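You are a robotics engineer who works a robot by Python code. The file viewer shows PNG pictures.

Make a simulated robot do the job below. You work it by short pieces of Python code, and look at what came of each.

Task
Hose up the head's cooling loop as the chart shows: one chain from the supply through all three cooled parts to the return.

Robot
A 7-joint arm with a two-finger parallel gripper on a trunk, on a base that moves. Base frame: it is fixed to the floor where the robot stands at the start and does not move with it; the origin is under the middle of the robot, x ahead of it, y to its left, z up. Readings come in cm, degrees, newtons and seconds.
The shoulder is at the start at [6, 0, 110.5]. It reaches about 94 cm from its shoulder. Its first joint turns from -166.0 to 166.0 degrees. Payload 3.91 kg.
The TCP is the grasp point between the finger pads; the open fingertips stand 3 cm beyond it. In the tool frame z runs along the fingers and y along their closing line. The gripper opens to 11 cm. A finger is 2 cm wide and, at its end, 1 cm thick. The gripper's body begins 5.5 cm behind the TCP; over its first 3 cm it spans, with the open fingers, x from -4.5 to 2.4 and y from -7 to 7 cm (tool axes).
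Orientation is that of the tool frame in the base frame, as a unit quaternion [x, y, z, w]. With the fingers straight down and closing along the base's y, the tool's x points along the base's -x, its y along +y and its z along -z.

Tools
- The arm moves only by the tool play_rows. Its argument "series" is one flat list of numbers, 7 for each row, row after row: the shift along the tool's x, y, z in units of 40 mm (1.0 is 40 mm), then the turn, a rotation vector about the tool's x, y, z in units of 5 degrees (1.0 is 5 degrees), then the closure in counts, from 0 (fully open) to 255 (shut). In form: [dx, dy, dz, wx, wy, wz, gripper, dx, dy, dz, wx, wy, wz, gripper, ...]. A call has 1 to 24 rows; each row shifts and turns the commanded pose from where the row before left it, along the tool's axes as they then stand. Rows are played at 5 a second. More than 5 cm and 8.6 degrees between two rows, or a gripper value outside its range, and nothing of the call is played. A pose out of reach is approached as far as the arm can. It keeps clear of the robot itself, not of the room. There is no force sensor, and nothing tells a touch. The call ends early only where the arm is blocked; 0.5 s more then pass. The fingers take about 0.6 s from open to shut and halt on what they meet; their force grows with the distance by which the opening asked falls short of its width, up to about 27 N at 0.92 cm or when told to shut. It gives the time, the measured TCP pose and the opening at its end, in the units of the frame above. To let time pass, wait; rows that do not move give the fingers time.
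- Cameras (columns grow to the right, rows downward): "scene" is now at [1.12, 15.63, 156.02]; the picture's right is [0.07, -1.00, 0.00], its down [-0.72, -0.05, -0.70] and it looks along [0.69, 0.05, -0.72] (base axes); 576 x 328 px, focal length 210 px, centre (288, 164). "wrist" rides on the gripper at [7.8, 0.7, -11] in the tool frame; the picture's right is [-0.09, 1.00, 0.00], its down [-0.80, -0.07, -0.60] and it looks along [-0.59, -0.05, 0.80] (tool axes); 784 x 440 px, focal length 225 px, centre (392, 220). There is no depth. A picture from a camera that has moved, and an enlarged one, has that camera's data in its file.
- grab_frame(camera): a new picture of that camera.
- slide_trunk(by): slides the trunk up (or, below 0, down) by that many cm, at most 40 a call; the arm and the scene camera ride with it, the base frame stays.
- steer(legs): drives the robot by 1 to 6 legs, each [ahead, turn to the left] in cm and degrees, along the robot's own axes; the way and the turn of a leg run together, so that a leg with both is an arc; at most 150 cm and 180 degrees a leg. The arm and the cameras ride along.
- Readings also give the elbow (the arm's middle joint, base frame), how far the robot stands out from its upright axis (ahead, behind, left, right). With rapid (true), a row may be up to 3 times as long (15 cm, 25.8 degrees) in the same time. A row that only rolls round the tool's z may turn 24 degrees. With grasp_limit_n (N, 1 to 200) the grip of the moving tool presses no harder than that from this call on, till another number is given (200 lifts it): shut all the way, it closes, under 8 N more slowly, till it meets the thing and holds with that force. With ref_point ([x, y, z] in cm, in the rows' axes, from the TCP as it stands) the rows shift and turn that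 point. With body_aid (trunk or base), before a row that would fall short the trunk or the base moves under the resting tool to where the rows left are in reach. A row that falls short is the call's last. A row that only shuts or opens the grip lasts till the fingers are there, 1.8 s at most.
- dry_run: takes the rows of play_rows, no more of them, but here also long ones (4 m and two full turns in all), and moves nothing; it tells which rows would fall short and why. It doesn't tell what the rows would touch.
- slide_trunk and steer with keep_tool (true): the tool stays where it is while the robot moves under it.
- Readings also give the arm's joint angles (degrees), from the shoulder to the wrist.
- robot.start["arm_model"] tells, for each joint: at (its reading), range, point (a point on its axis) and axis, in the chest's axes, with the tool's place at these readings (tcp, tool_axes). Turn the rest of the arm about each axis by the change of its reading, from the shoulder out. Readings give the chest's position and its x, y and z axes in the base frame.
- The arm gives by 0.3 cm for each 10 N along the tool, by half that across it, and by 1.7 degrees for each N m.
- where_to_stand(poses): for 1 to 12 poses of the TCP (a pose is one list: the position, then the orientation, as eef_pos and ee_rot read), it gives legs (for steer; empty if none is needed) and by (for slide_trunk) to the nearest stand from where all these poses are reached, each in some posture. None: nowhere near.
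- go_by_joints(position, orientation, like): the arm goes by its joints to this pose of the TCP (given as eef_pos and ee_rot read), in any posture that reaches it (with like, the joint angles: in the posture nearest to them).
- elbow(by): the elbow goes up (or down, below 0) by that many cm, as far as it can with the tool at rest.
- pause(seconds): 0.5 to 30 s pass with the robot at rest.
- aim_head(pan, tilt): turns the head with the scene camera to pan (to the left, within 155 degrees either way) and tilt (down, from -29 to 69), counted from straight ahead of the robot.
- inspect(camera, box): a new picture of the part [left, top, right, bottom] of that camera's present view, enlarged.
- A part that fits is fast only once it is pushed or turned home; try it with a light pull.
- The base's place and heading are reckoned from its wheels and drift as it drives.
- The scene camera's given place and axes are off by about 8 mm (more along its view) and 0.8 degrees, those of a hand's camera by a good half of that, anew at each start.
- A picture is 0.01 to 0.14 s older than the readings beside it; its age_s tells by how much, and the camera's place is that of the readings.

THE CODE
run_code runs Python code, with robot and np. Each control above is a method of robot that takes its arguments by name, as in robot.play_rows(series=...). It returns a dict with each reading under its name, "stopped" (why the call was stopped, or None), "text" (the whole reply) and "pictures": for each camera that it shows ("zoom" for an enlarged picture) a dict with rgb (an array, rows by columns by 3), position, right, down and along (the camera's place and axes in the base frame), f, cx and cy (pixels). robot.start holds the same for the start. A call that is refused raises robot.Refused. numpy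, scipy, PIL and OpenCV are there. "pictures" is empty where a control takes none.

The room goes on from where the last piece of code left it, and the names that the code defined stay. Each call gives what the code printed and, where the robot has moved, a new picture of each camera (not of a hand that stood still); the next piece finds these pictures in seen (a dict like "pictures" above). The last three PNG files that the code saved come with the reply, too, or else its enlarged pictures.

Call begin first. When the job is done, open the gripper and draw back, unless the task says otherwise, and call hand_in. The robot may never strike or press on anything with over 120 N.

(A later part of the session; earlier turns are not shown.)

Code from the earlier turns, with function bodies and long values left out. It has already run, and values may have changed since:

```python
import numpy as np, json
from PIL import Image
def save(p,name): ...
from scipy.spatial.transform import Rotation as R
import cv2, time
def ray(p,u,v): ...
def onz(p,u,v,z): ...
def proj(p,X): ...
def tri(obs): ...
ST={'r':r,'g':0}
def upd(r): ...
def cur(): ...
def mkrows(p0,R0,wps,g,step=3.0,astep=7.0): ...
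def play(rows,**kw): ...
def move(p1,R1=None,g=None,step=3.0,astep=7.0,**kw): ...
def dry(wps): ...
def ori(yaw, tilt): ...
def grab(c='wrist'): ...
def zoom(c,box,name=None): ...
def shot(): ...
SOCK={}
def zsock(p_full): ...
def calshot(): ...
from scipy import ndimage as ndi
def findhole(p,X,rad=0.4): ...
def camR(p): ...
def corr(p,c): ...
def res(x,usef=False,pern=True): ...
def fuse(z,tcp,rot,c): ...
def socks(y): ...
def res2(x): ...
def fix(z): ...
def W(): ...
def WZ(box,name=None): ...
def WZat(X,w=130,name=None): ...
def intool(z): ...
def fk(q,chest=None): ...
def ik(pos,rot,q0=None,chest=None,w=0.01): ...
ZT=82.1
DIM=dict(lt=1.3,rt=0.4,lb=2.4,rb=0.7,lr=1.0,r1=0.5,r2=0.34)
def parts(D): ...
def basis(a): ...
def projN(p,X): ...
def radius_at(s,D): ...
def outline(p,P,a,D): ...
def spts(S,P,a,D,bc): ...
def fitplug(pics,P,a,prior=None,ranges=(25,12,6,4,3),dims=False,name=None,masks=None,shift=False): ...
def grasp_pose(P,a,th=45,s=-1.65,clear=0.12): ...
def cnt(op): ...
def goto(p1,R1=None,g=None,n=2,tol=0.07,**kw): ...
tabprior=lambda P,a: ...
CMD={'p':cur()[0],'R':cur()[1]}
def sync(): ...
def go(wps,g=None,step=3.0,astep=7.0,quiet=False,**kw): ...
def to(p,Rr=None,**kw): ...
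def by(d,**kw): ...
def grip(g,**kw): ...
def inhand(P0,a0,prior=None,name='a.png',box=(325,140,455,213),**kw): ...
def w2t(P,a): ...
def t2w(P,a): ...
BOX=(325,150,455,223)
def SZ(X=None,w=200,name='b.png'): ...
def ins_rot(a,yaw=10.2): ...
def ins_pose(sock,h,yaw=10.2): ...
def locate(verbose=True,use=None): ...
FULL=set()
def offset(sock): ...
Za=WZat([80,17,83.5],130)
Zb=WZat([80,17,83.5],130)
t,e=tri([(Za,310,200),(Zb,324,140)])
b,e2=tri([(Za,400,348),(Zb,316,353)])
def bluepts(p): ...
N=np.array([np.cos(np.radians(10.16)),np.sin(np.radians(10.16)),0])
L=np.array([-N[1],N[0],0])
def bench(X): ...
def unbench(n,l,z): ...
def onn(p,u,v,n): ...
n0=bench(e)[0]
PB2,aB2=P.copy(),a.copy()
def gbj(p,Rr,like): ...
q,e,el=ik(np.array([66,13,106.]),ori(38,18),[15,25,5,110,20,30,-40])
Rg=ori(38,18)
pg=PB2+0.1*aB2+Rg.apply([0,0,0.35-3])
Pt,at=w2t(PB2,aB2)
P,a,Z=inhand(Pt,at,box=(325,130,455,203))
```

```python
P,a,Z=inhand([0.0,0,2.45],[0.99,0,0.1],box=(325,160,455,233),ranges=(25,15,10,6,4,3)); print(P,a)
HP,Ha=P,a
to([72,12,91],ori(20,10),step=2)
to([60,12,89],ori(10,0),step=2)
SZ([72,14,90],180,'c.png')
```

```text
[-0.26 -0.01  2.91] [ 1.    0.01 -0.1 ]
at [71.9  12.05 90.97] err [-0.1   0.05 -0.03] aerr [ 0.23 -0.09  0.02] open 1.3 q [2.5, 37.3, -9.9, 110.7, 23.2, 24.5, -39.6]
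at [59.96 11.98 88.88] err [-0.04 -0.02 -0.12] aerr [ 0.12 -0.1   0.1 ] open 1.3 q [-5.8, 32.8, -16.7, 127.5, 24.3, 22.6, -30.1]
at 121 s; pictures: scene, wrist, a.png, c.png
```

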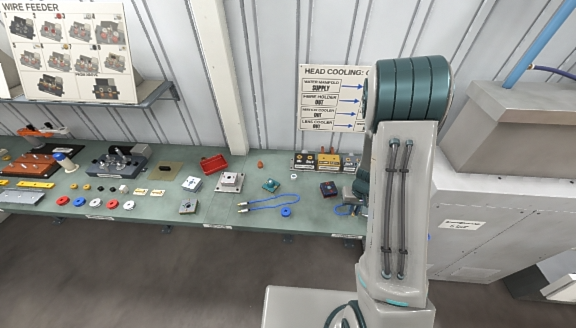

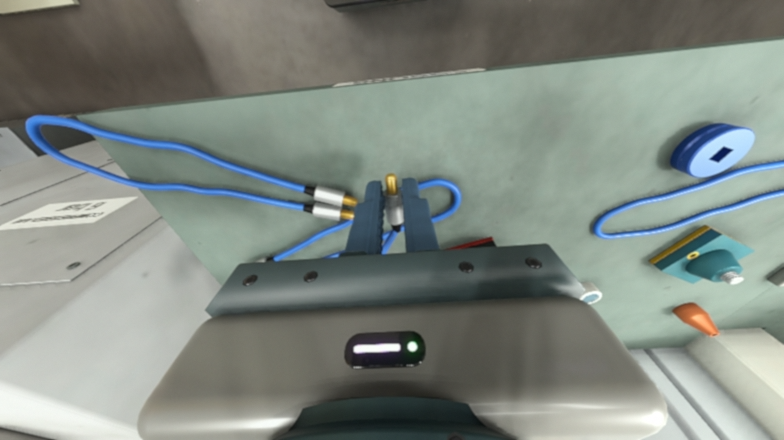

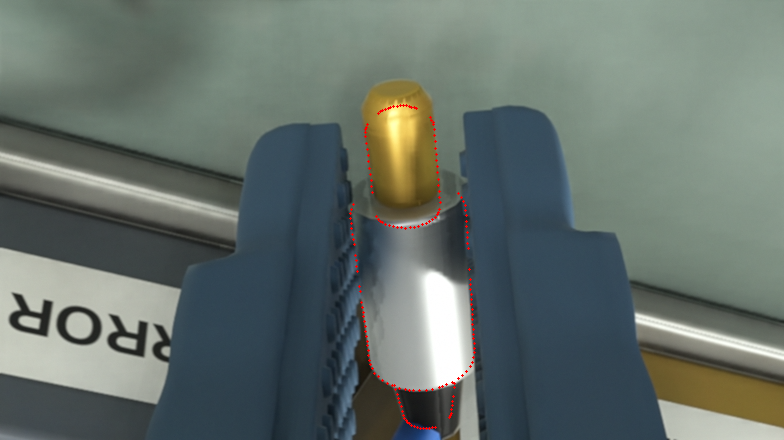

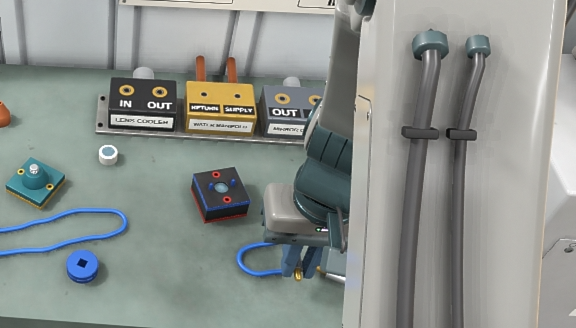

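```python
def edgescore(p,P,a):
    im=cv2.GaussianBlur(np.asarray(p['rgb']).astype(np.float32),(0,0),1.0)
    S,bc=outline(p,P,a,DIM); uv=projN(p,spts(S,P,a,DIM,bc)); Nn=np.array([s[4] for s in S])
    V=[np.stack([ndi.map_coordinates(im[...,ch],[(uv+k*Nn)[:,1]-.5,(uv+k*Nn)[:,0]-.5],order=1,mode='nearest') for ch in range(3)],-1) for k in (-2,2)]
    e=np.minimum(np.linalg.norm(V[0]-V[1],axis=1),45).mean()/45
    # overlap of brass mask
    hsv=cv2.cvtColor(np.ascontiguousarray(p['rgb']),cv2.COLOR_RGB2HSV); m=(hsv[...,0]>12)&(hsv[...,0]<35)&(hsv[...,1]>90)
    tipuv=np.array([u for u,s in zip(uv,S) if s[0]==0])
    if len(tipuv)<3: return e
    M=np.zeros(m.shape,np.uint8); cv2.fillConvexPoly(M,cv2.convexHull(tipuv.astype(np.int32)),1); Md=cv2.dilate(M,np.ones((41,41),np.uint8))>0; M=M>0
    return e+(M&m).sum()/max(1,(M|(m&Md)).sum())
def multifit(pics,P,a,prior=None,name='a.png',up=(0,0,1),ds=(-0.3,0,0.3),dp=(-8,0,8),shift=False):
    P=np.array(P,float);a=np.array(a,float);a/=np.linalg.norm(a); best=[]
    ax=np.cross(a,pics[0]['along']); ax/=np.linalg.norm(ax)
    for s_ in ds:
        for d_ in dp:
            a0=R.from_rotvec(ax*np.radians(d_)).apply(a); P0=P-1.2*a+(1.2+s_)*a0
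            try: P1,a1,_=fitplug(pics,P0,a0,prior=prior,ranges=(16,8,4),shift=shift)
            except Exception as e: continue
            best.append((np.mean([edgescore(p,P1,a1) for p in pics]),P1,a1))
    best.sort(key=lambda b:-b[0]); print('scores',[round(b[0],2) for b in best])
    P,a,_=fitplug(pics,best[0][1],best[0][2],prior=prior,ranges=(4,3),name=name,shift=shift); return P,a
Z=WZ((325,160,455,233)); t0_=time.time()
P,a=multifit([intool(Z)],[0.1,0,2.6],[1,0,0.05]); print(P,a,time.time()-t0_)
```

```text
scores [np.float64(1.63), np.float64(1.63), np.float64(1.63), np.float64(1.63), np.float64(1.34), np.float64(1.33), np.float64(1.28), np.float64(1.26), np.float64(1.18)]
[0.2  0.02 2.51] [ 1.   -0.02  0.02] 4.479654550552368
at 121 s; pictures: a.png
```

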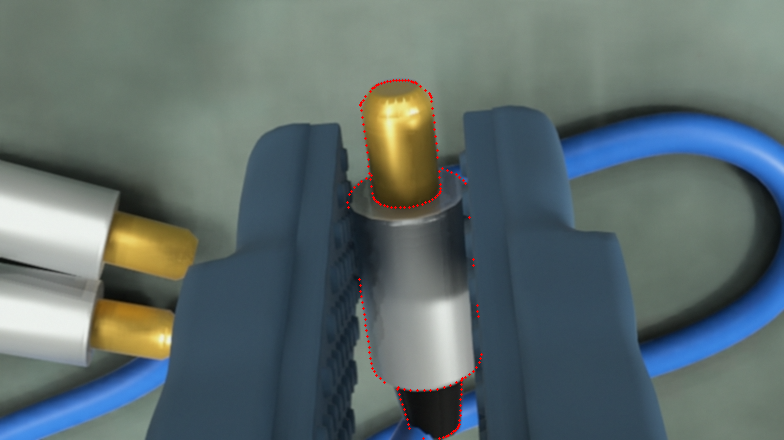

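```python
HP,Ha=P,a
to([58.5,12.5,86.3],step=1)
to([58.5,12.5,85.33],step=0.4)
grip(cnt(2.2)); upd(robot.pause(seconds=0.6))
Z=WZ((325,160,455,233),'a.png')
```

```text
at [58.56 12.36 86.27] err [ 0.06 -0.14 -0.03] aerr [0.23 0.02 0.1 ] open 1.3 q [-3.6, 35.5, -12.8, 129.7, 26.6, 17.1, -31.8]
at [58.42 12.55 85.35] err [-0.08  0.05  0.02] aerr [ 0.24 -0.09  0.1 ] open 1.3 q [-2.5, 36.9, -11.6, 129.5, 27.1, 15.7, -32.3]
opening 2.18
at 125 s; pictures: scene, wrist, a.png
```

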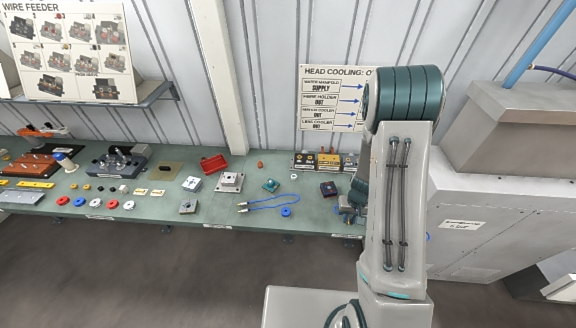

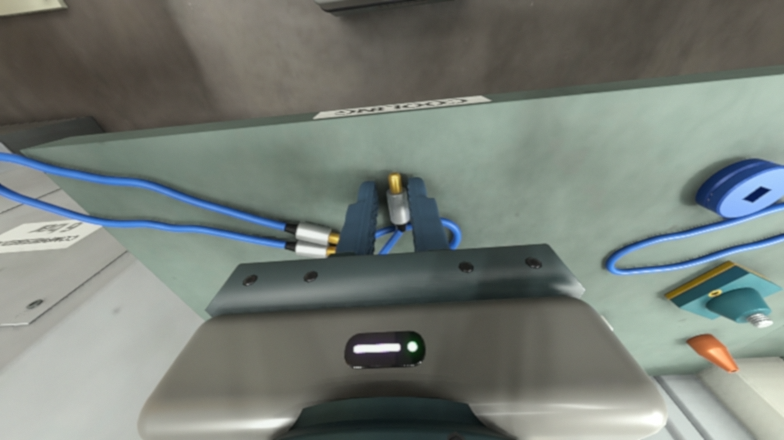

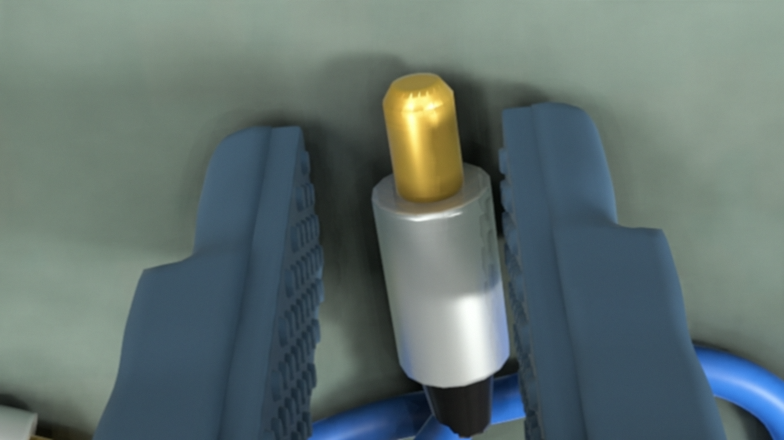

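```python
def tabprior_t():
    p,Rr=cur()
    def f(P,a):
        Pw=Rr.apply(P)+p; aw=Rr.apply(a); return np.array([(Pw[2]-1.2*aw[2]-(ZT+0.72))/0.15,aw[2]/0.1])
    return f
P,a=multifit([intool(Z)],HP+[0.1,0.3,0],Ha,prior=tabprior_t()); Pw,aw=t2w(P,a); print(P,a,Pw,aw)
a0=-N
pg,Rg=grasp_pose(Pw,a0,th=70,s=-1.4,clear=0.25); print(pg)
to(pg,Rg,step=0.5,astep=3)
Pt,at=w2t(Pw,aw); Z=WZ((325,155,455,228))
P,a=multifit([intool(Z)],Pt,at,prior=tabprior_t(),name='b.png'); Pw,aw=t2w(P,a); print(P,a,Pw,aw)
```

```text
scores [np.float64(1.82), np.float64(1.81), np.float64(1.67), np.float64(1.62), np.float64(1.58), np.float64(1.58), np.float64(1.55), np.float64(1.53), np.float64(1.52)]
[0.28 0.29 2.46] [ 1.   -0.05  0.04] [58.12 12.8  82.88] [-0.97 -0.22 -0.05]
[59.58 13.06 85.51]
at [59.61 13.01 85.45] err [ 0.03 -0.05 -0.06] aerr [-0.08 -0.12 -0.12] open 2.18 q [-11.1, 45.4, -21.1, 114.1, 18.4, 44.4, -21.5]
scores [np.float64(1.77), np.float64(1.76), np.float64(1.76), np.float64(1.76), np.float64(1.71), np.float64(1.7), np.float64(1.04), np.float64(1.04), np.float64(1.02)]
[ 0.32 -0.01  2.95] [ 0.94 -0.05  0.33] [58.33 12.77 82.78] [-0.98 -0.22  0.01]
at 127 s; pictures: scene, wrist, a.png, b.png
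```

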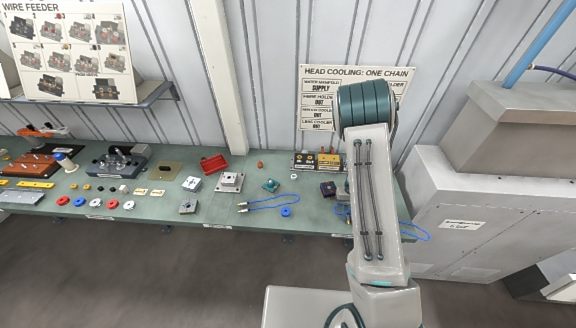

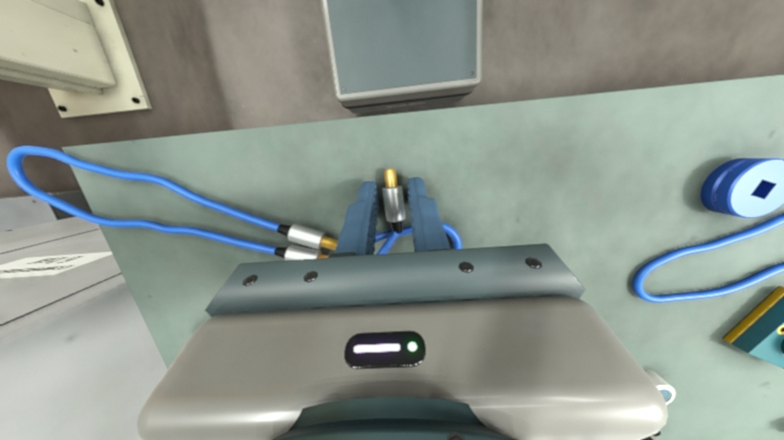

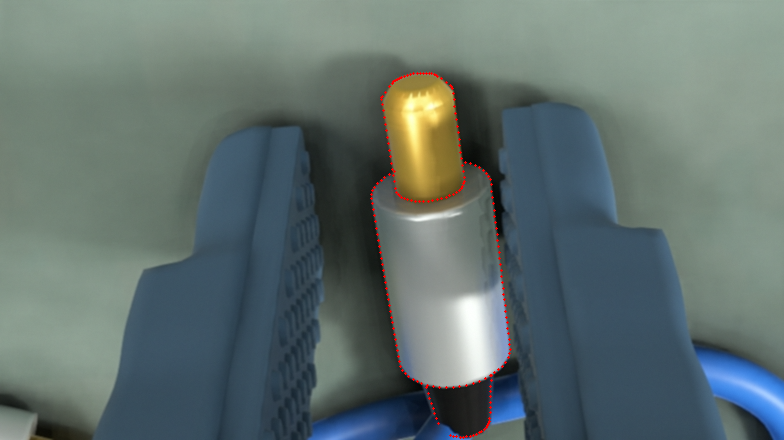

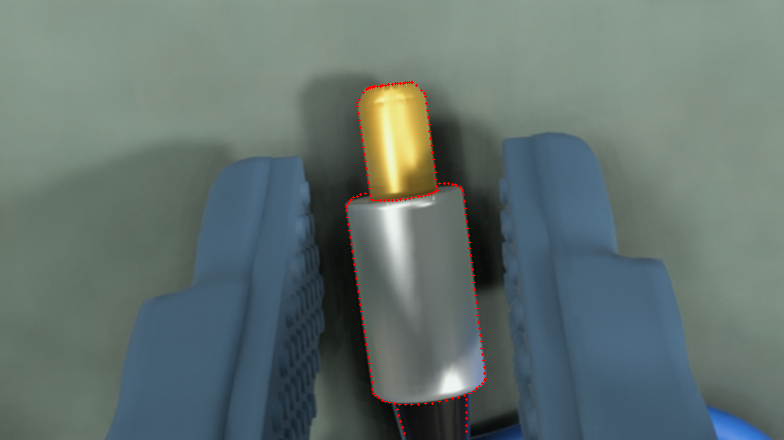

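```python
a0=-np.array([np.cos(np.radians(8)),np.sin(np.radians(8)),0])
pg,Rg=grasp_pose(Pw,a0,th=48,s=-1.65,clear=0.17); print(pg)
to(pg,Rg,step=0.5,astep=3)
Pt,at=w2t(Pw,aw); Z=WZ(BOX)
P,a=multifit([intool(Z)],Pt,at,prior=tabprior_t(),name='b.png',ds=(0,),dp=(-5,0,5)); Pw,aw=t2w(P,a); print(P,a,Pw,aw)
SZ([68,14,86],120,'c.png')
```

```text
[61.22 13.18 85.17]
at [61.18 13.2  85.17] err [-0.04  0.02  0.  ] aerr [ 0.16 -0.18  0.05] open 2.18 q [-9.8, 58.0, -22.0, 94.6, 14.7, 73.3, -16.7]
scores [np.float64(1.87), np.float64(1.87), np.float64(1.87)]
[0.54 0.01 3.77] [ 0.71 -0.09  0.7 ] [58.3  12.81 82.72] [-0.97 -0.22 -0.05]
at 129 s; pictures: scene, wrist, b.png, c.png
```

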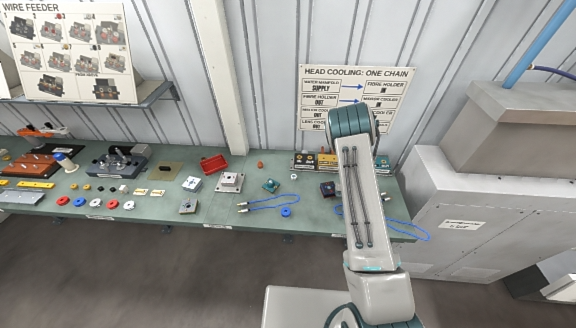

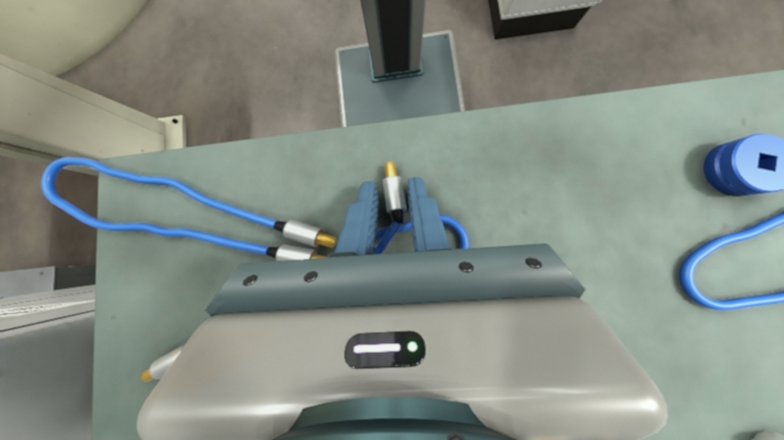

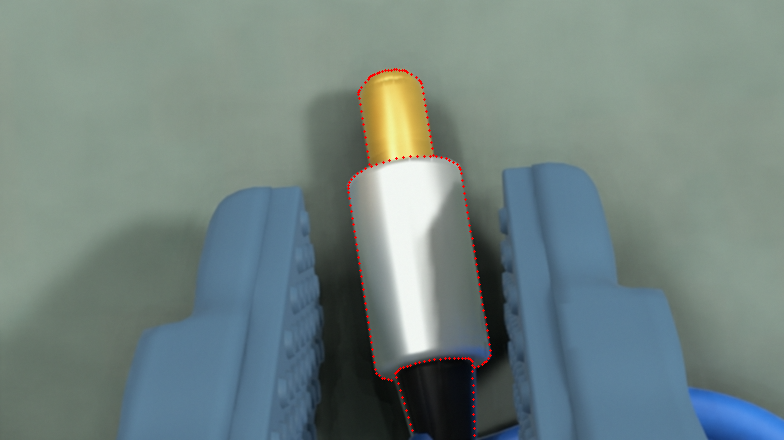

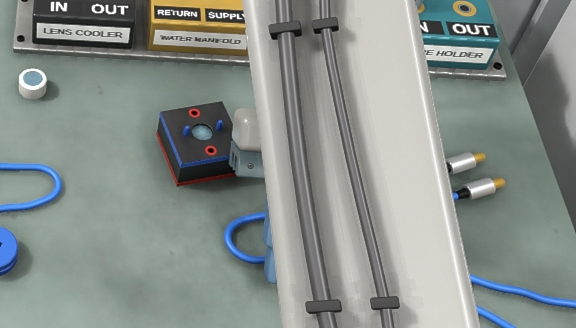

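```python
grip(cnt(1.7)); grip(255)
by([0,0,5],step=1.2)
Z=WZ(BOX); P,a=multifit([intool(Z)],[0.54,0.01,3.77],[0.71,0,0.7],name='a.png',ds=(0,),dp=(-5,0,5)); print(P,a)
HP,Ha=P,a
to([66,14,97],ori(10,0),step=2,astep=5)
SZ([76,14,92],180,'b.png')
p,Ri=ins_pose('Sup',7)
to(p+[-6,-2,1],Ri,step=2,astep=5)
SZ([76,14,92],180,'c.png')
```

```text
opening 1.68
opening 1.28
at [61.34 13.12 90.22] err [ 0.12 -0.06  0.05] aerr [ 0.05 -0.19  0.09] open 1.28 q [-10.5, 52.2, -23.0, 96.1, 12.8, 77.4, -16.1]
scores [np.float64(1.73), np.float64(1.73), np.float64(1.72)]
[0.59 0.07 3.8 ] [0.73 0.02 0.69]
at [66.1  14.03 96.98] err [ 0.1   0.03 -0.02] aerr [ 0.    0.   -0.02] open 1.28 q [-13.8, 29.4, -24.7, 114.5, 18.8, 40.0, -21.8]
at [78.01 19.23 99.35] err [-0.03 -0.01 -0.04] aerr [-0.17 -0.02 -0.14] open 1.27 q [18.8, 31.2, 20.4, 120.1, 25.2, -18.7, -33.1]
at 136 s; pictures: scene, wrist, a.png, b.png, c.png
```

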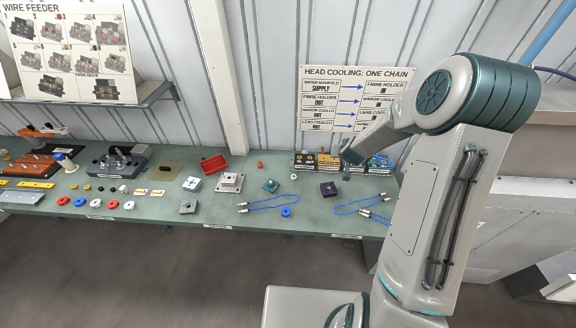

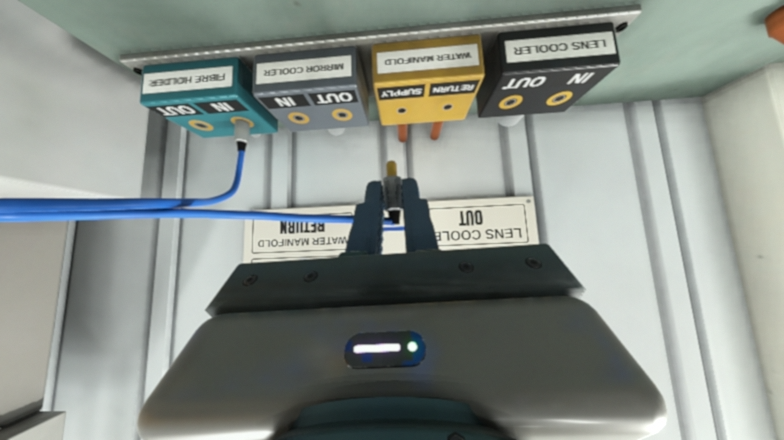

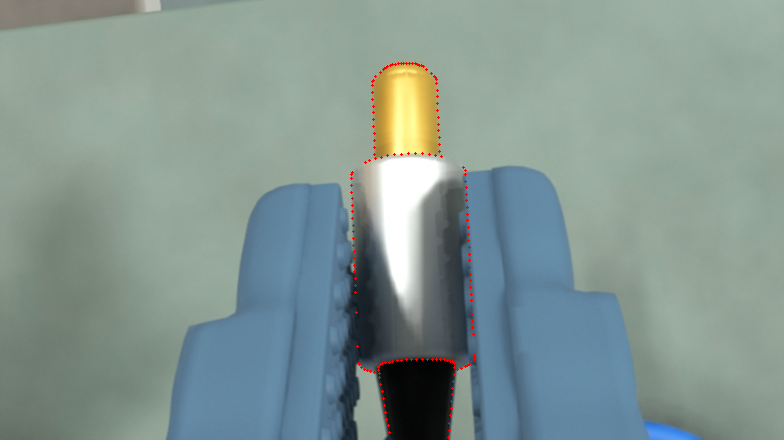

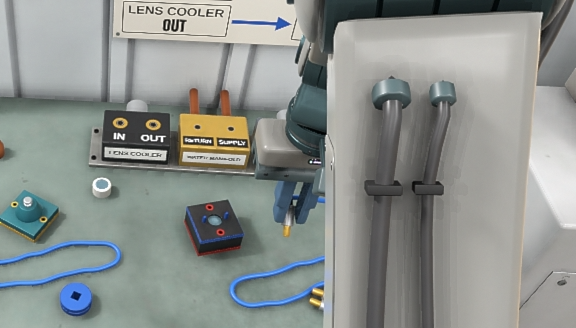

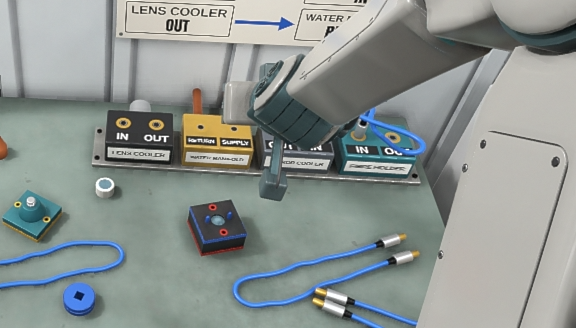

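```python
def align(sock,yaw=10.2):
    global HP,Ha
    p,Ri=ins_pose(sock,4,yaw); to(p,Ri,step=1.5,astep=5)
    Z=WZ(BOX); P,a=multifit([intool(Z)],HP,Ha,name='a.png',ds=(0,),dp=(-4,0,4)); print('inhand',P,a,'before',HP,Ha)
    HP=0.5*(HP+P); HP[1]=P[1]; Ha=0.5*(Ha+a); Ha[1]=a[1]; Ha/=np.linalg.norm(Ha)
    p,Ri=ins_pose(sock,1.5,yaw); to(p,Ri,step=1.0)
    d,ax=offset(sock)
    by([-d[0],-d[1],0.35-d[2]],step=0.4)
    d,ax=offset(sock)
    if np.hypot(d[0],d[1])>0.05:
        by([-d[0],-d[1],0],quiet=True); d,ax=offset(sock)
    WZ([325,135,455,208],'b.png')
    return d
d=align('Sup')
SZ([80,12,92],150,'c.png')
```

```text
at [84.14 21.34 95.32] err [ 0.1   0.1  -0.07] aerr [-0.24  0.12 -0.3 ] open 1.27 q [13.8, 41.6, 17.1, 107.5, 30.5, -17.4, -38.7]
scores [np.float64(1.75), np.float64(1.75), np.float64(1.74)]
inhand [0.59 0.04 3.79] [0.73 0.01 0.68] before [0.59 0.07 3.8 ] [0.73 0.02 0.69]
at [84.08 21.27 92.83] err [ 0.05  0.06 -0.05] aerr [-0.08 -0.05 -0.01] open 1.27 q [16.8, 45.3, 20.4, 107.4, 26.2, -20.5, -36.7]
holes ['Fout', 'Min', 'Mout', 'Sup', 'Ret', 'Lout', 'Lin'] dx [ 0.06 -0.11  0.04  0.09 -0.    0.1 ] res 0.8175978349324566
tip-socket [ 0.1  -0.04  1.49] axis [0.05 0.02]
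at [84.04 21.26 91.61] err [ 0.11  0.   -0.13] aerr [-0.08 -0.05 -0.01] open 1.27 q [17.2, 46.8, 20.9, 107.5, 25.1, -21.9, -36.1]
holes ['Fout', 'Mout', 'Sup', 'Ret', 'Lout', 'Lin'] dx [-0.06 -0.04  0.09  0.08  0.02  0.08] res 0.9403216921673163
tip-socket [-0.06  0.01  0.33] axis [0.03 0.  ]
holes ['Fout', 'Mout', 'Sup', 'Ret', 'Lout', 'Lin'] dx [-0.07 -0.04  0.09  0.08  0.02  0.07] res 1.0163449489578795
tip-socket [-0.08 -0.01  0.35] axis [0.03 0.01]
at 140 s; pictures: scene, wrist, a.png, b.png, c.png
```

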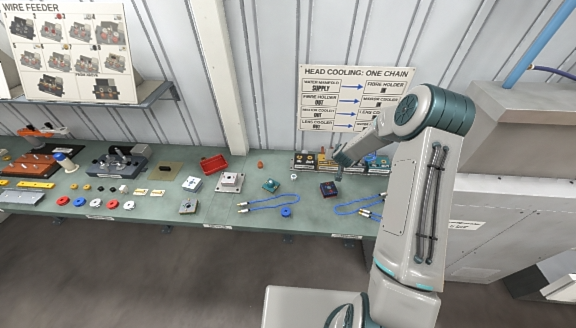

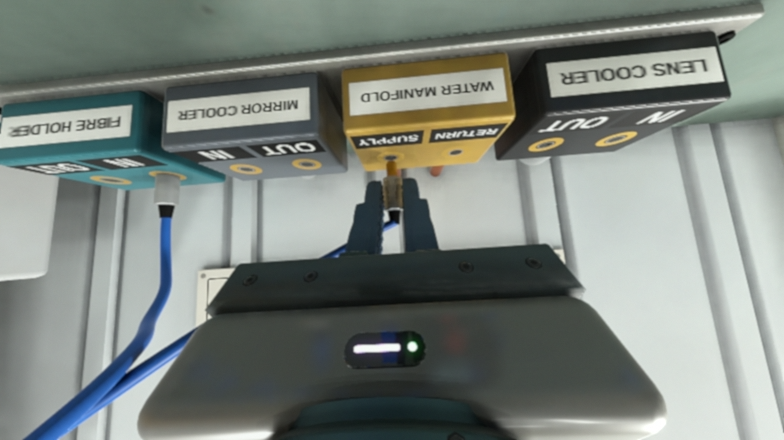

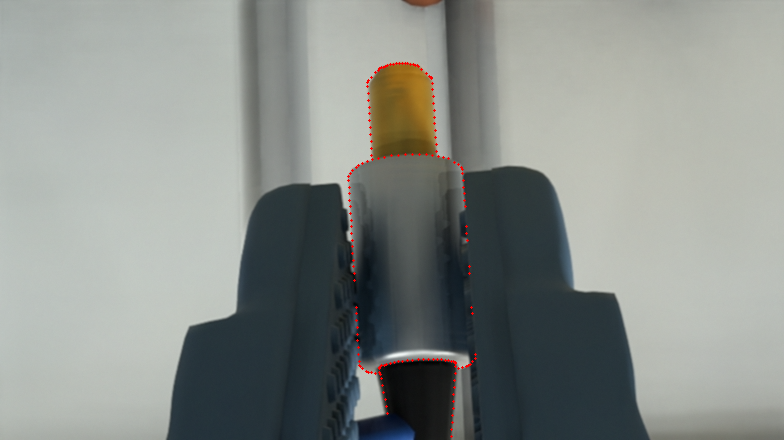

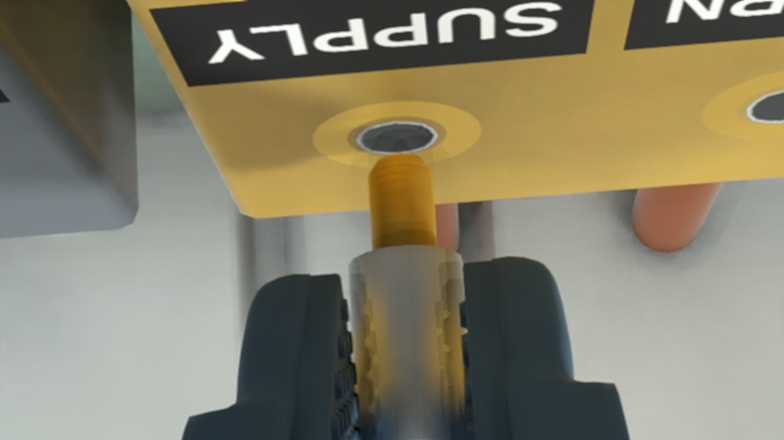

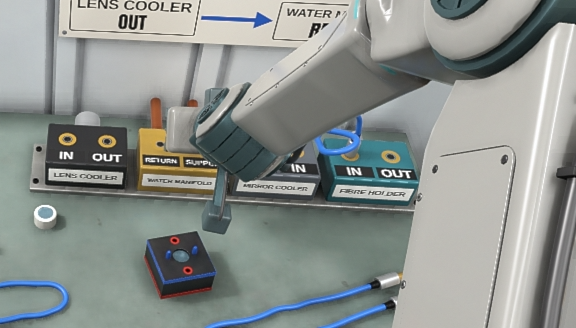

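```python
def push(sock,d,maxcmd=2.5,first=0.8):
    z0=CMD['p'][2]; h0=d[2]; ims=[]; log=[]
    by([0,0,-first],step=0.15,quiet=True)
    while True:
        p,Rr=locate(False); d=p+Rr.apply(HP+Ha*DIM['lt'])-SOCK[sock]
        cmd=h0-(z0-CMD['p'][2]); lag=d[2]-cmd
        ims.append(WZ(BOX)['rgb'][:,250:550]); print('cmd %.2f depth'%cmd,d,'lag %.2f'%lag,'open',ST['r']['opening'])
        if d[2]<-1.17 and lag>0.35: break
        if (d[2]>-0.2 and lag>0.45) or lag>1.15 or -cmd>maxcmd: print('NOT HOME'); break
        by([0,0,-0.28],step=0.14,quiet=True)
    Image.fromarray(np.hstack(ims[-5:])).save('a.png')
    return d,lag
d,lag=push('Sup',d)
```

```text
cmd -0.45 depth [-0.01 -0.02 -0.3 ] lag 0.15 open 1.27
cmd -0.73 depth [ 0.13 -0.06 -0.74] lag -0.01 open 1.27
cmd -1.01 depth [-0.02 -0.02 -0.69] lag 0.31 open 1.27
cmd -1.29 depth [ 0.05  0.01 -0.82] lag 0.46 open 1.27
cmd -1.57 depth [ 0.02 -0.02 -0.97] lag 0.59 open 1.27
cmd -1.85 depth [-0.   -0.   -1.22] lag 0.63 open 1.28
at 145 s; pictures: scene, wrist, a.png
```

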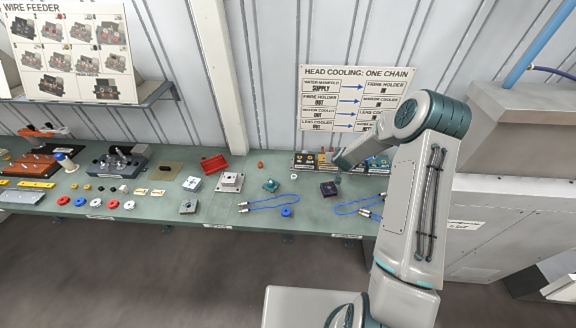

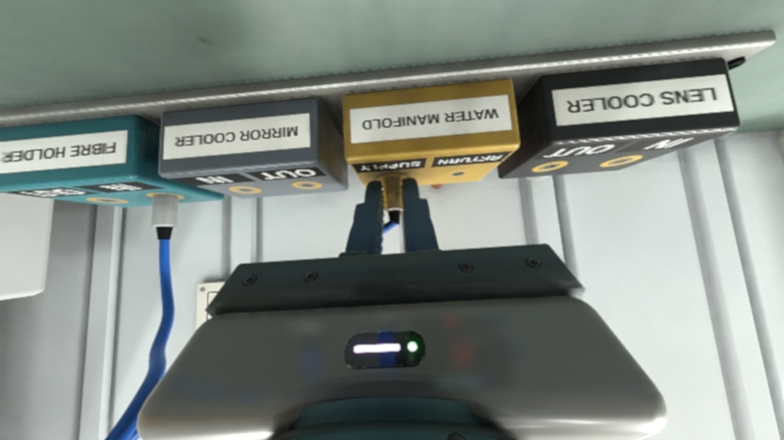

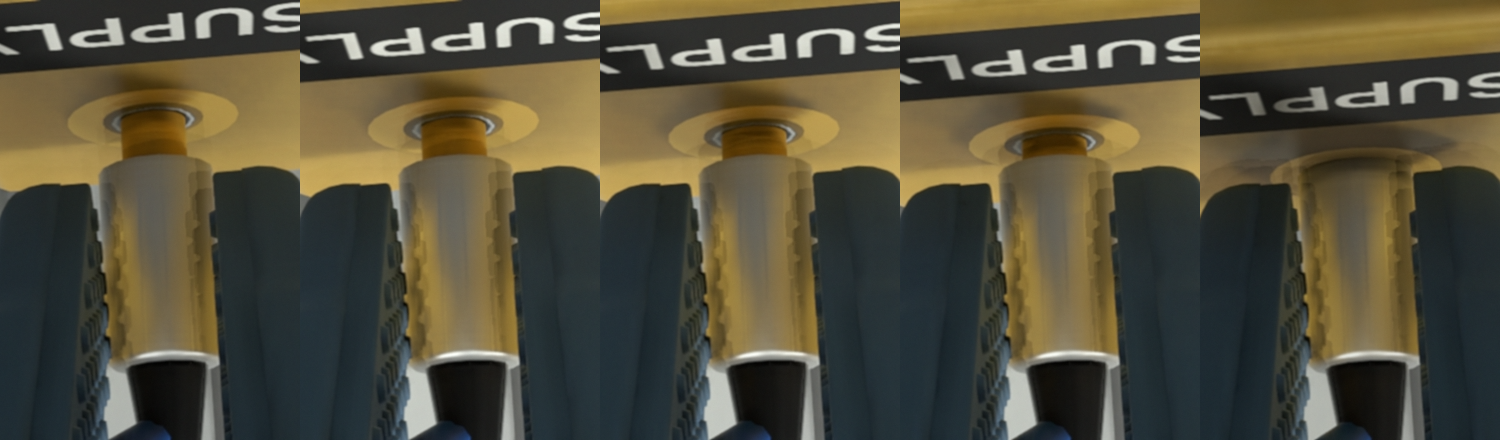

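```python
def pulltest(lag):
    by([0,0,-0.1],quiet=True); A=WZ(BOX)['rgb'][:,250:550]
    by([0,0,lag+0.1+0.3],step=0.2); B=WZ(BOX)['rgb'][:,250:550]
    by([0,0,-0.3],quiet=True); C=WZ(BOX)['rgb'][:,250:550]
    Image.fromarray(np.hstack([A,B,C])).save('a.png')
pulltest(lag)
grip(cnt(3.0)); FULL.add('Sup')
by(CMD['R'].apply([0,0,-8]),step=1.5)
Wa=W(); save(Wa,'b.png')
to([66,30,100],ori(0,35),step=2)
Wb=W()
SZ([80,12,92],150,'c.png')
```

```text
at [83.97 21.22 90.12] err [-0.02 -0.03 -0.35] aerr [-0.    0.32  0.04] open 1.28 q [17.2, 48.9, 21.0, 106.9, 23.8, -23.0, -35.6]
opening 3.06
at [78.42 20.14 95.53] err [ 0.19 -0.11 -0.1 ] aerr [ 0.15 -0.18  0.09] open 3.06 q [21.0, 37.4, 23.9, 119.6, 22.6, -24.0, -32.2]
at [65.96 29.96 99.94] err [-0.04 -0.04 -0.06] aerr [ 0.21  0.09 -0.29] open 3.06 q [-14.0, 21.1, 6.4, 127.3, 91.2, -19.0, -66.2]
at 152 s; pictures: scene, wrist, a.png, b.png, c.png
```

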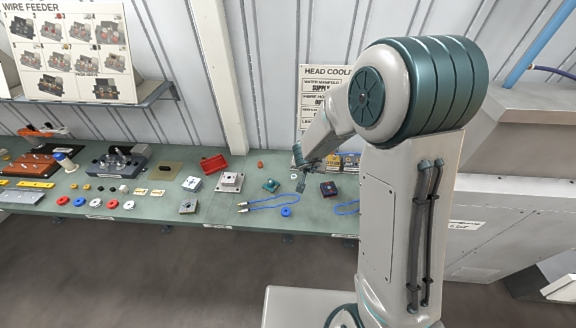

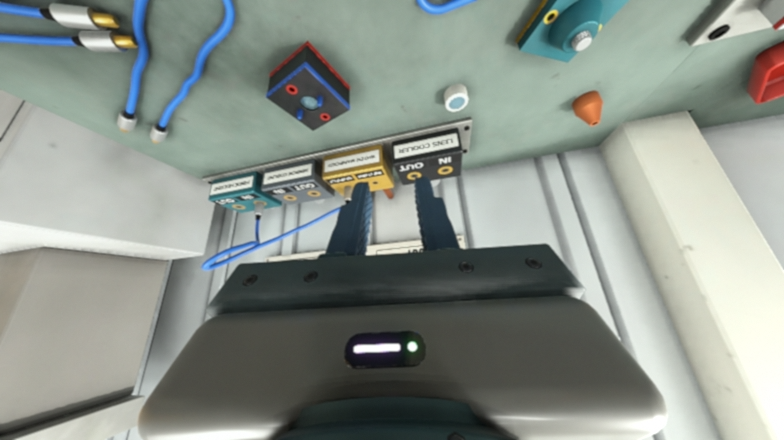

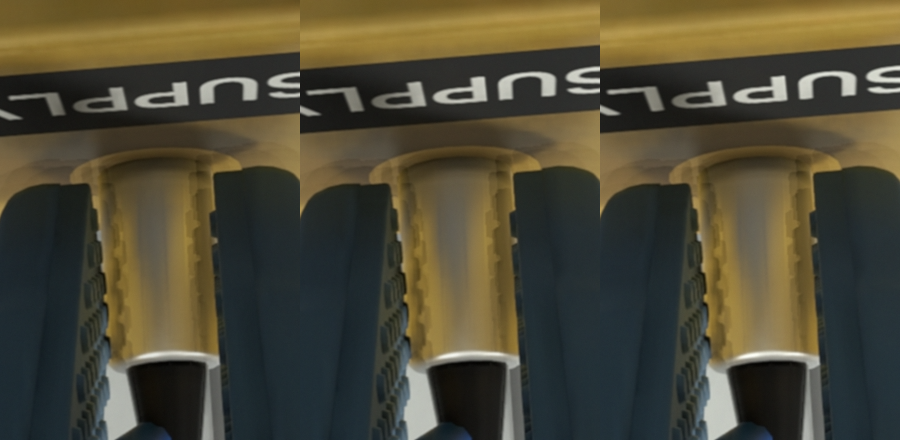

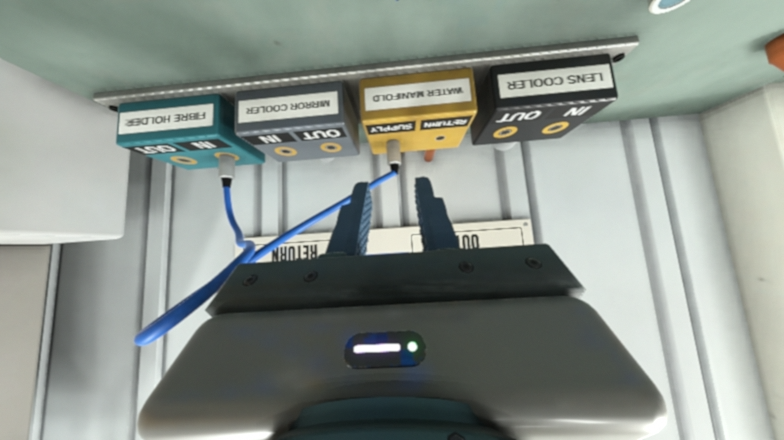

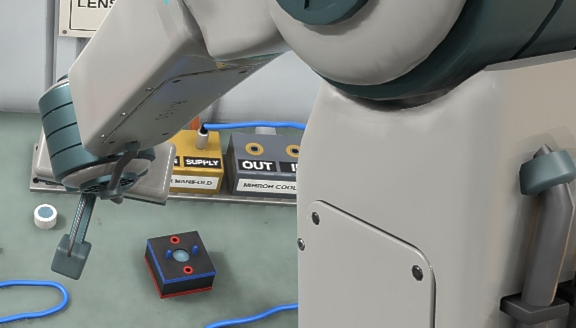

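```python
for ua,ub in [((141,339),(205,266)),((247,246),(257,243)),((226,186),(258,218))]: print(tri([(Wa,*ua),(Wb,*ub)]))
to([64,14,102],ori(40,10),step=3)
print(ST['r']['joint angles'])
print(dry([(np.array([70,6,97.]),ori(120,-30))]))
```

```text
(array([ 75.6 ,   9.29, 100.51]), [0.0, 0.0])
(array([81.67, 10.34, 96.76]), [0.06, 0.06])
(array([88.38,  5.11, 90.43]), [0.11, 0.11])
at [ 64.07  13.73 101.94] err [ 0.07 -0.27 -0.06] aerr [-0.08 -0.04 -0.08] open 3.06 q [67.3, 40.9, 76.2, 121.9, 129.8, -47.8, -172.4]
[67.3, 40.9, 76.2, 121.9, 129.8, -47.8, -172.4]
would fall short: row 2, 3, 4 (row 2: joint 7 at its end (1 is at the shoulder); short by 2.8 cm and 23.0 degrees; another posture of the arm reaches the last pose; with body_aid the robot looks for a place from which the rows are in reach)
at 153 s; pictures: scene, wrist
```

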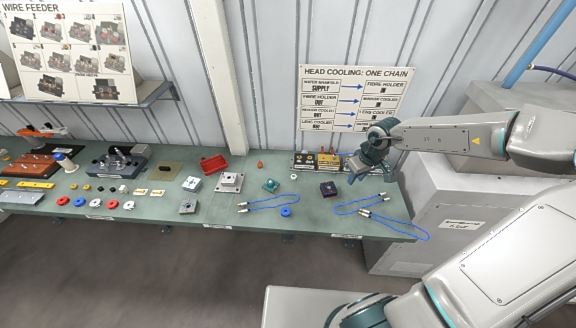

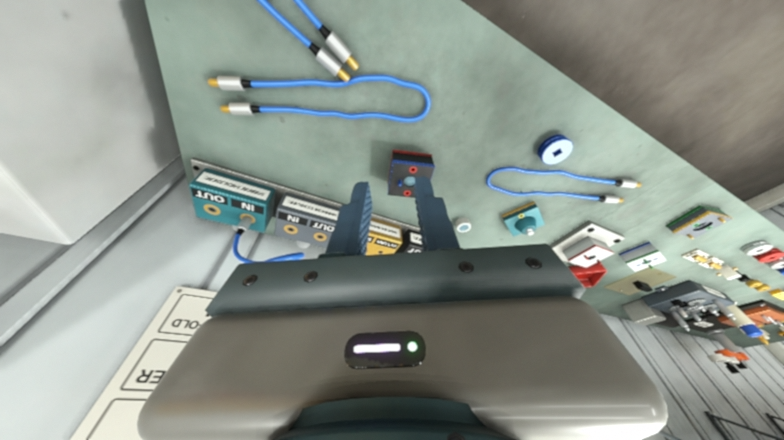

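```python
Sa=SZ([82,12,94],130,'a.png')
Zc=WZat([75,-1,83],130,'b.png')
to([58,10,110],ori(30,10),step=3)
q,e,el=ik(np.array([58,6,110.]),ori(20,25),[15,15,5,120,10,20,-20]); print(q,e)
gbj([58,6,110],ori(20,25),q)
Wc=W()
```

```text
at [ 58.1    9.97 109.86] err [ 0.1  -0.03 -0.14] aerr [-0.18 -0.03  0.01] open 3.06 q [88.6, 48.5, 104.5, 127.1, 127.8, -66.2, -159.5]
[ 24.71  -4.07   0.   135.19  27.56  30.63 -55.5 ] 2.53553548045585e-14
gbj None [58.01, 6.01, 109.93] [28.0, -4.1, 3.0, 135.1, 28.2, 30.9, -56.1] [ 0.16 -0.08  0.09]
at 160 s; pictures: scene, wrist, a.png, b.png
```

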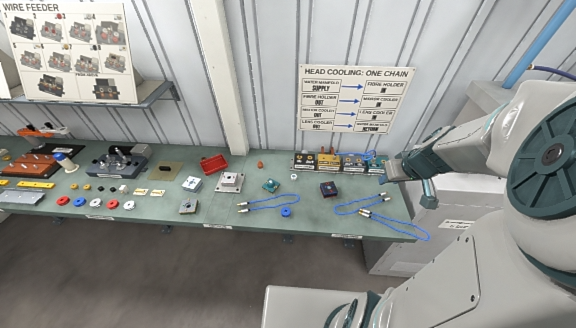

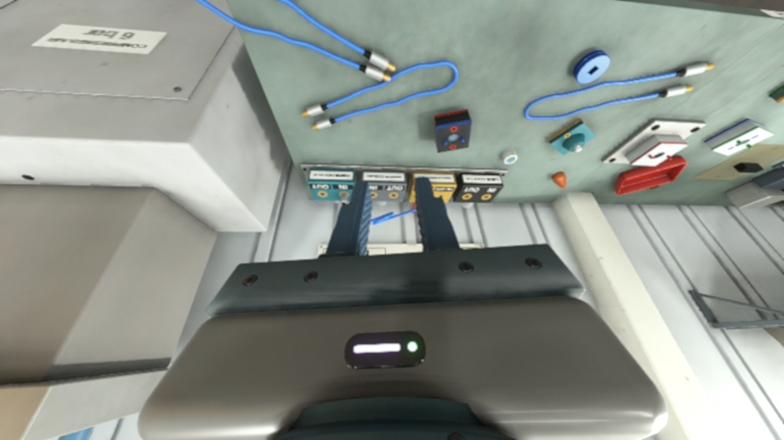

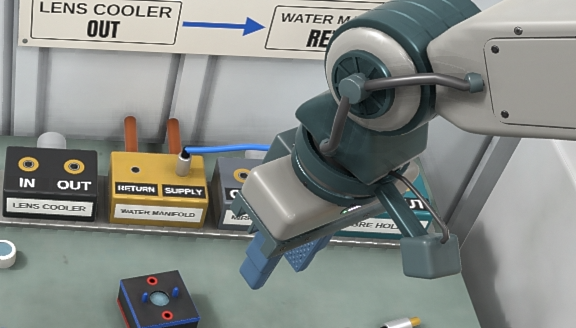

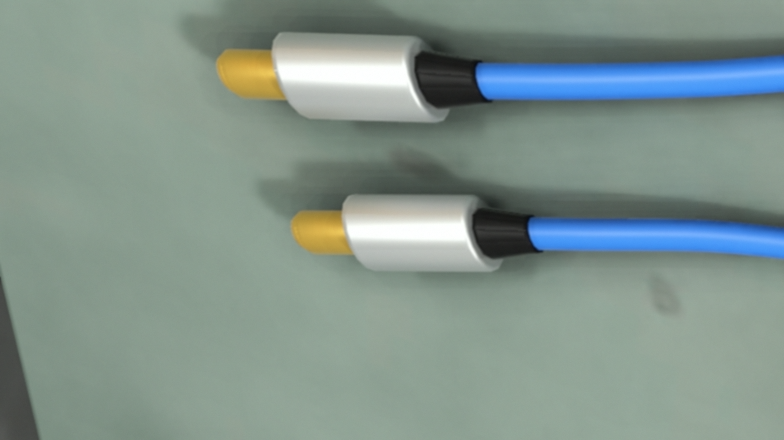

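```python
def init_flat(p,tip,rear):
    t=onz(p,*tip,ZT+0.72); b=onz(p,*rear,ZT+0.72); a=(t-b)/np.linalg.norm(t-b); return 0.5*(t+b)+a*(2.325-1.25),a,np.linalg.norm(t-b)
P,a,l=init_flat(Zc,(226,74),(482,81)); PC1,aC1=multifit([Zc],P,a,prior=tabprior,ds=(0,),dp=(0,),name=None); print(l,PC1,aC1)
P,a,l=init_flat(Zc,(300,232),(534,234)); PC2,aC2=multifit([Zc],P,a,prior=tabprior,ds=(0,),dp=(0,),name=None); print(l,PC2,aC2)
Sb=SZ([82,12,94],110,'a.png')
Zw=WZ([310,165,460,249],'b.png')
```

```text
scores [np.float64(1.91)]
4.674026514145502 [73.22 -2.97 82.78] [ 0.54 -0.84  0.  ]
scores [np.float64(1.86)]
4.648419404779286 [75.62 -1.52 82.78] [ 0.56 -0.83  0.  ]
at 160 s; pictures: a.png, b.png
```

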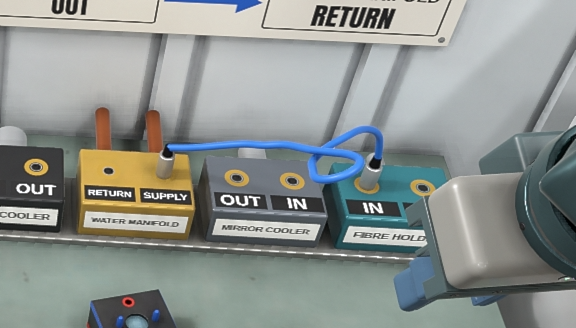

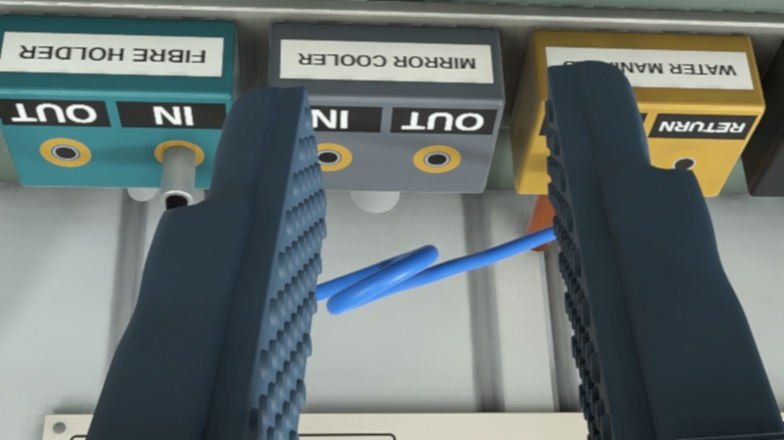

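```python
cp=np.array(ST['r']['chest position'])
for dz in [0,-15,-25]:
    print('dz',dz)
    for n in ['Fout','Min','Mout','Ret','Lin']:
        p,Ri=ins_pose(n,0); q,e,el=ik(p,Ri,[10,30,0,100,0,10,0],chest=cp+[0,0,dz],w=0.05); print(n,q,round(e,2))
    for P_,a_ in [(PC2,aC2),([64.3,7,82.8],[.14,1,0]),([55,56,82.8],[-.43,.9,0]),([58,12,82.8],-N)]:
        p,Ri=grasp_pose(P_,a_); q,e,el=ik(p,Ri,[10,30,0,100,0,40,-90 if a_[1]<0 else 90],chest=cp+[0,0,dz],w=0.05); print('pick',q,round(e,2),el)
```

```text
dz 0
Fout [ 25.32  49.76   0.    96.1  -61.08 -20.14  41.85] 0.0
Min [ 13.75  46.4    0.   104.23 -29.61 -19.13  18.94] 0.0
Mout [  8.38  45.66   0.   106.09 -16.77 -19.13  10.34] 0.0
Ret [ -4.55  45.45  -0.   106.61  12.22 -19.21  -8.26] 0.0
Lin [-16.97  47.38  -0.   101.82  42.28 -19.47 -28.6 ] 0.0
pick [   7.27   50.12   -0.    113.41 -103.2    38.76  -22.99] 0.0 [ 52.27  12.21 132.03]
pick [ 37.47  50.65   0.   111.69  57.28  52.78  21.17] 0.0 [ 49.15  -4.01 131.73]
pick [-24.76  54.42   0.   100.41  74.81  46.2   35.49] 0.0 [ 47.67  29.5  129.6 ]
pick [ 5.73 57.22 -0.   92.81 -3.7  74.9  -2.63] 0.0 [ 54.6   13.26 127.96]
dz -15
Fout [ 25.31  34.72   0.    94.63  70.45  18.65 -87.12] 0.0
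Min [ 13.74  30.25   0.   102.76  84.92   9.35 -94.13] 0.0
Mout [  8.37  29.22   0.   104.58 -85.48  -5.44  79.91] 0.0
Ret [ -4.55  28.92   0.   105.13  78.76  -4.07 -75.42] 0.0
Lin [-16.98  31.59  -0.   100.33 101.23 -13.22 -89.52] 0.0
pick [  7.27  30.32  -0.   115.72 -80.87  38.12 -51.28] 0.0 [ 43.15  11.64 126.45]
pick [ 37.48  31.21   0.   113.99  48.64  63.19  37.31] 0.0 [ 41.23  -0.03 126.1 ]
pick [-24.75  36.86   0.   102.67  62.33  51.86  54.39] 0.0 [ 41.74  25.26 123.7 ]
pick [ 5.74 40.62 -0.   95.09 -3.58 89.2  -3.54] 0.0 [ 48.24  12.7  121.94]
dz -25
Fout [ 25.32  27.9    0.    88.2   43.16  26.15 -57.76] 0.0
Min [ 13.75  22.76   0.    96.43  32.96  17.32 -41.05] 0.0
Mout [  8.38  21.56   0.    98.28  22.12  14.56 -27.03] 0.0
Ret [ -4.54  21.22   0.    98.79 -16.93  13.82  19.76] 0.0
Lin [-16.96  24.3    0.    93.97 -39.39  20.69  49.53] 0.0
pick [  7.28  19.91  -0.   111.81 -64.59  42.43 -72.51] 0.0 [ 37.2   11.27 120.  ]
pick [ 37.48  21.     0.   110.1   44.49  72.91  48.34] 0.0 [ 36.07   2.56 119.68]
pick [-24.75  27.83   0.    98.84  54.68  58.61  67.73] 0.0 [ 37.9   22.51 117.4 ]
pick [  5.74  32.26  -0.    91.21  -3.65 101.41  -4.32] 0.0 [ 44.13  12.33 115.68]
at 160 s; pictures: none, as the robot has not moved
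```

```python
r=upd(robot.slide_trunk(by=-25,keep_tool=True)); print(r['text'])
r=upd(robot.aim_head(pan=-5,tilt=36)); sync()
pg,Rg=grasp_pose(PC2,aC2); print(pg)
wps=[(np.array([63,2,104.]),ori(70,0)),(np.array([70,0,99.]),ori(124,-20)),(pg+[0,0,6],Rg)]
print(dry(wps))
```

```text
time: 164.2
eef_pos: [58.03, 5.99, 110.06]
ee_rot: [-0.169, 0.961, 0.039, 0.214]
opening: 3.06
joint angles: [27.6, -13.1, 2.1, 100.7, 15.2, 71.9, -36.6]
elbow: [16.25, 11.63, 123.8]
trunk travel left (down, up): [-30.0, 31.0]
robot x, y, heading: [14.75, 9.07, 10.7]
stands out: [44.2, 25.3, 25.8, 25.8]
chest position: [14.9, 9.24, 85.57]
chest axes: [[0.9822, 0.1878, 0.0], [-0.1878, 0.9822, 0.0], [0.0, 0.0, 1.0]]
head pan, tilt: [3.9, 46.1]
[73.91  1.02 85.05]
every row is in reach
at 165 s; pictures: scene, wrist
```

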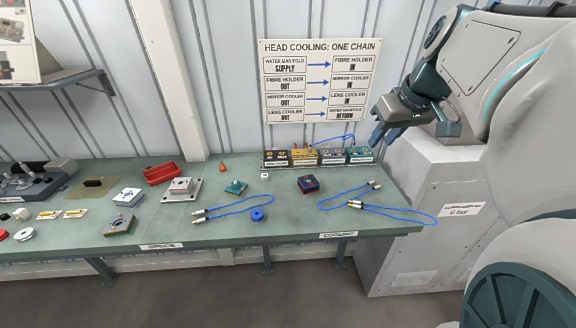

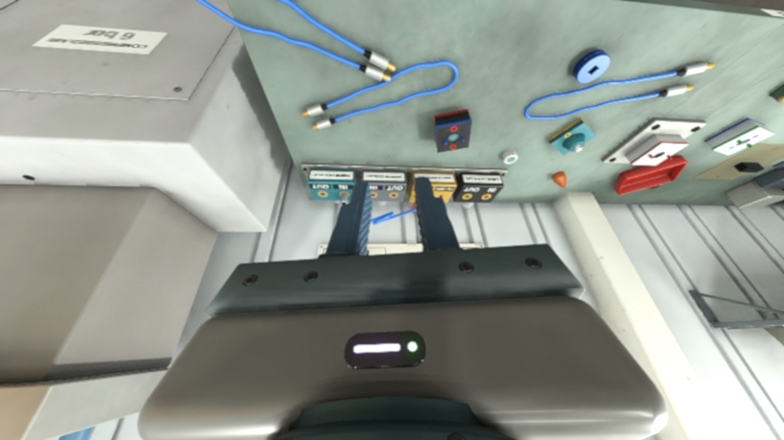

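```python
go([(np.array([60,0,102.]),ori(70,0)),(np.array([67,-2,96.]),ori(124,-25)),(pg+[-2,-1,6],Rg)],g=cnt(2.4))
to(pg+[0,0,2.2],Rg,step=1.2)
def remeasure(Pw,aw,name='a.png',box=BOX,dp=(-4,0,4),ds=(0,)):
    Pt,at=w2t(Pw,aw); Z=WZ(box)
    P,a=multifit([intool(Z)],Pt,at,prior=tabprior_t(),name=name,ds=ds,dp=dp); Pw,aw=t2w(P,a); print('tool',P,a,'world',Pw,aw); return P,a,Pw,aw
P,a,PC2,aC2=remeasure(PC2,aC2)
```

```text
at [72.03 -0.12 91.18] err [ 0.12 -0.14  0.13] aerr [-0.28  0.03  0.23] open 2.47 q [10.2, 12.4, 1.8, 111.5, -58.4, 45.7, -83.0]
at [73.8   0.93 87.12] err [-0.11 -0.09 -0.13] aerr [-0.21  0.16  0.26] open 2.47 q [8.6, 17.9, 1.3, 110.7, -62.3, 44.1, -76.5]
scores [np.float64(1.84), np.float64(1.84), np.float64(1.84)]
tool [-1.07 -0.07  5.17] [0.71 0.   0.7 ] world [75.48 -1.44 82.71] [ 0.56 -0.83  0.01]
at 171 s; pictures: scene, wrist, a.png
```

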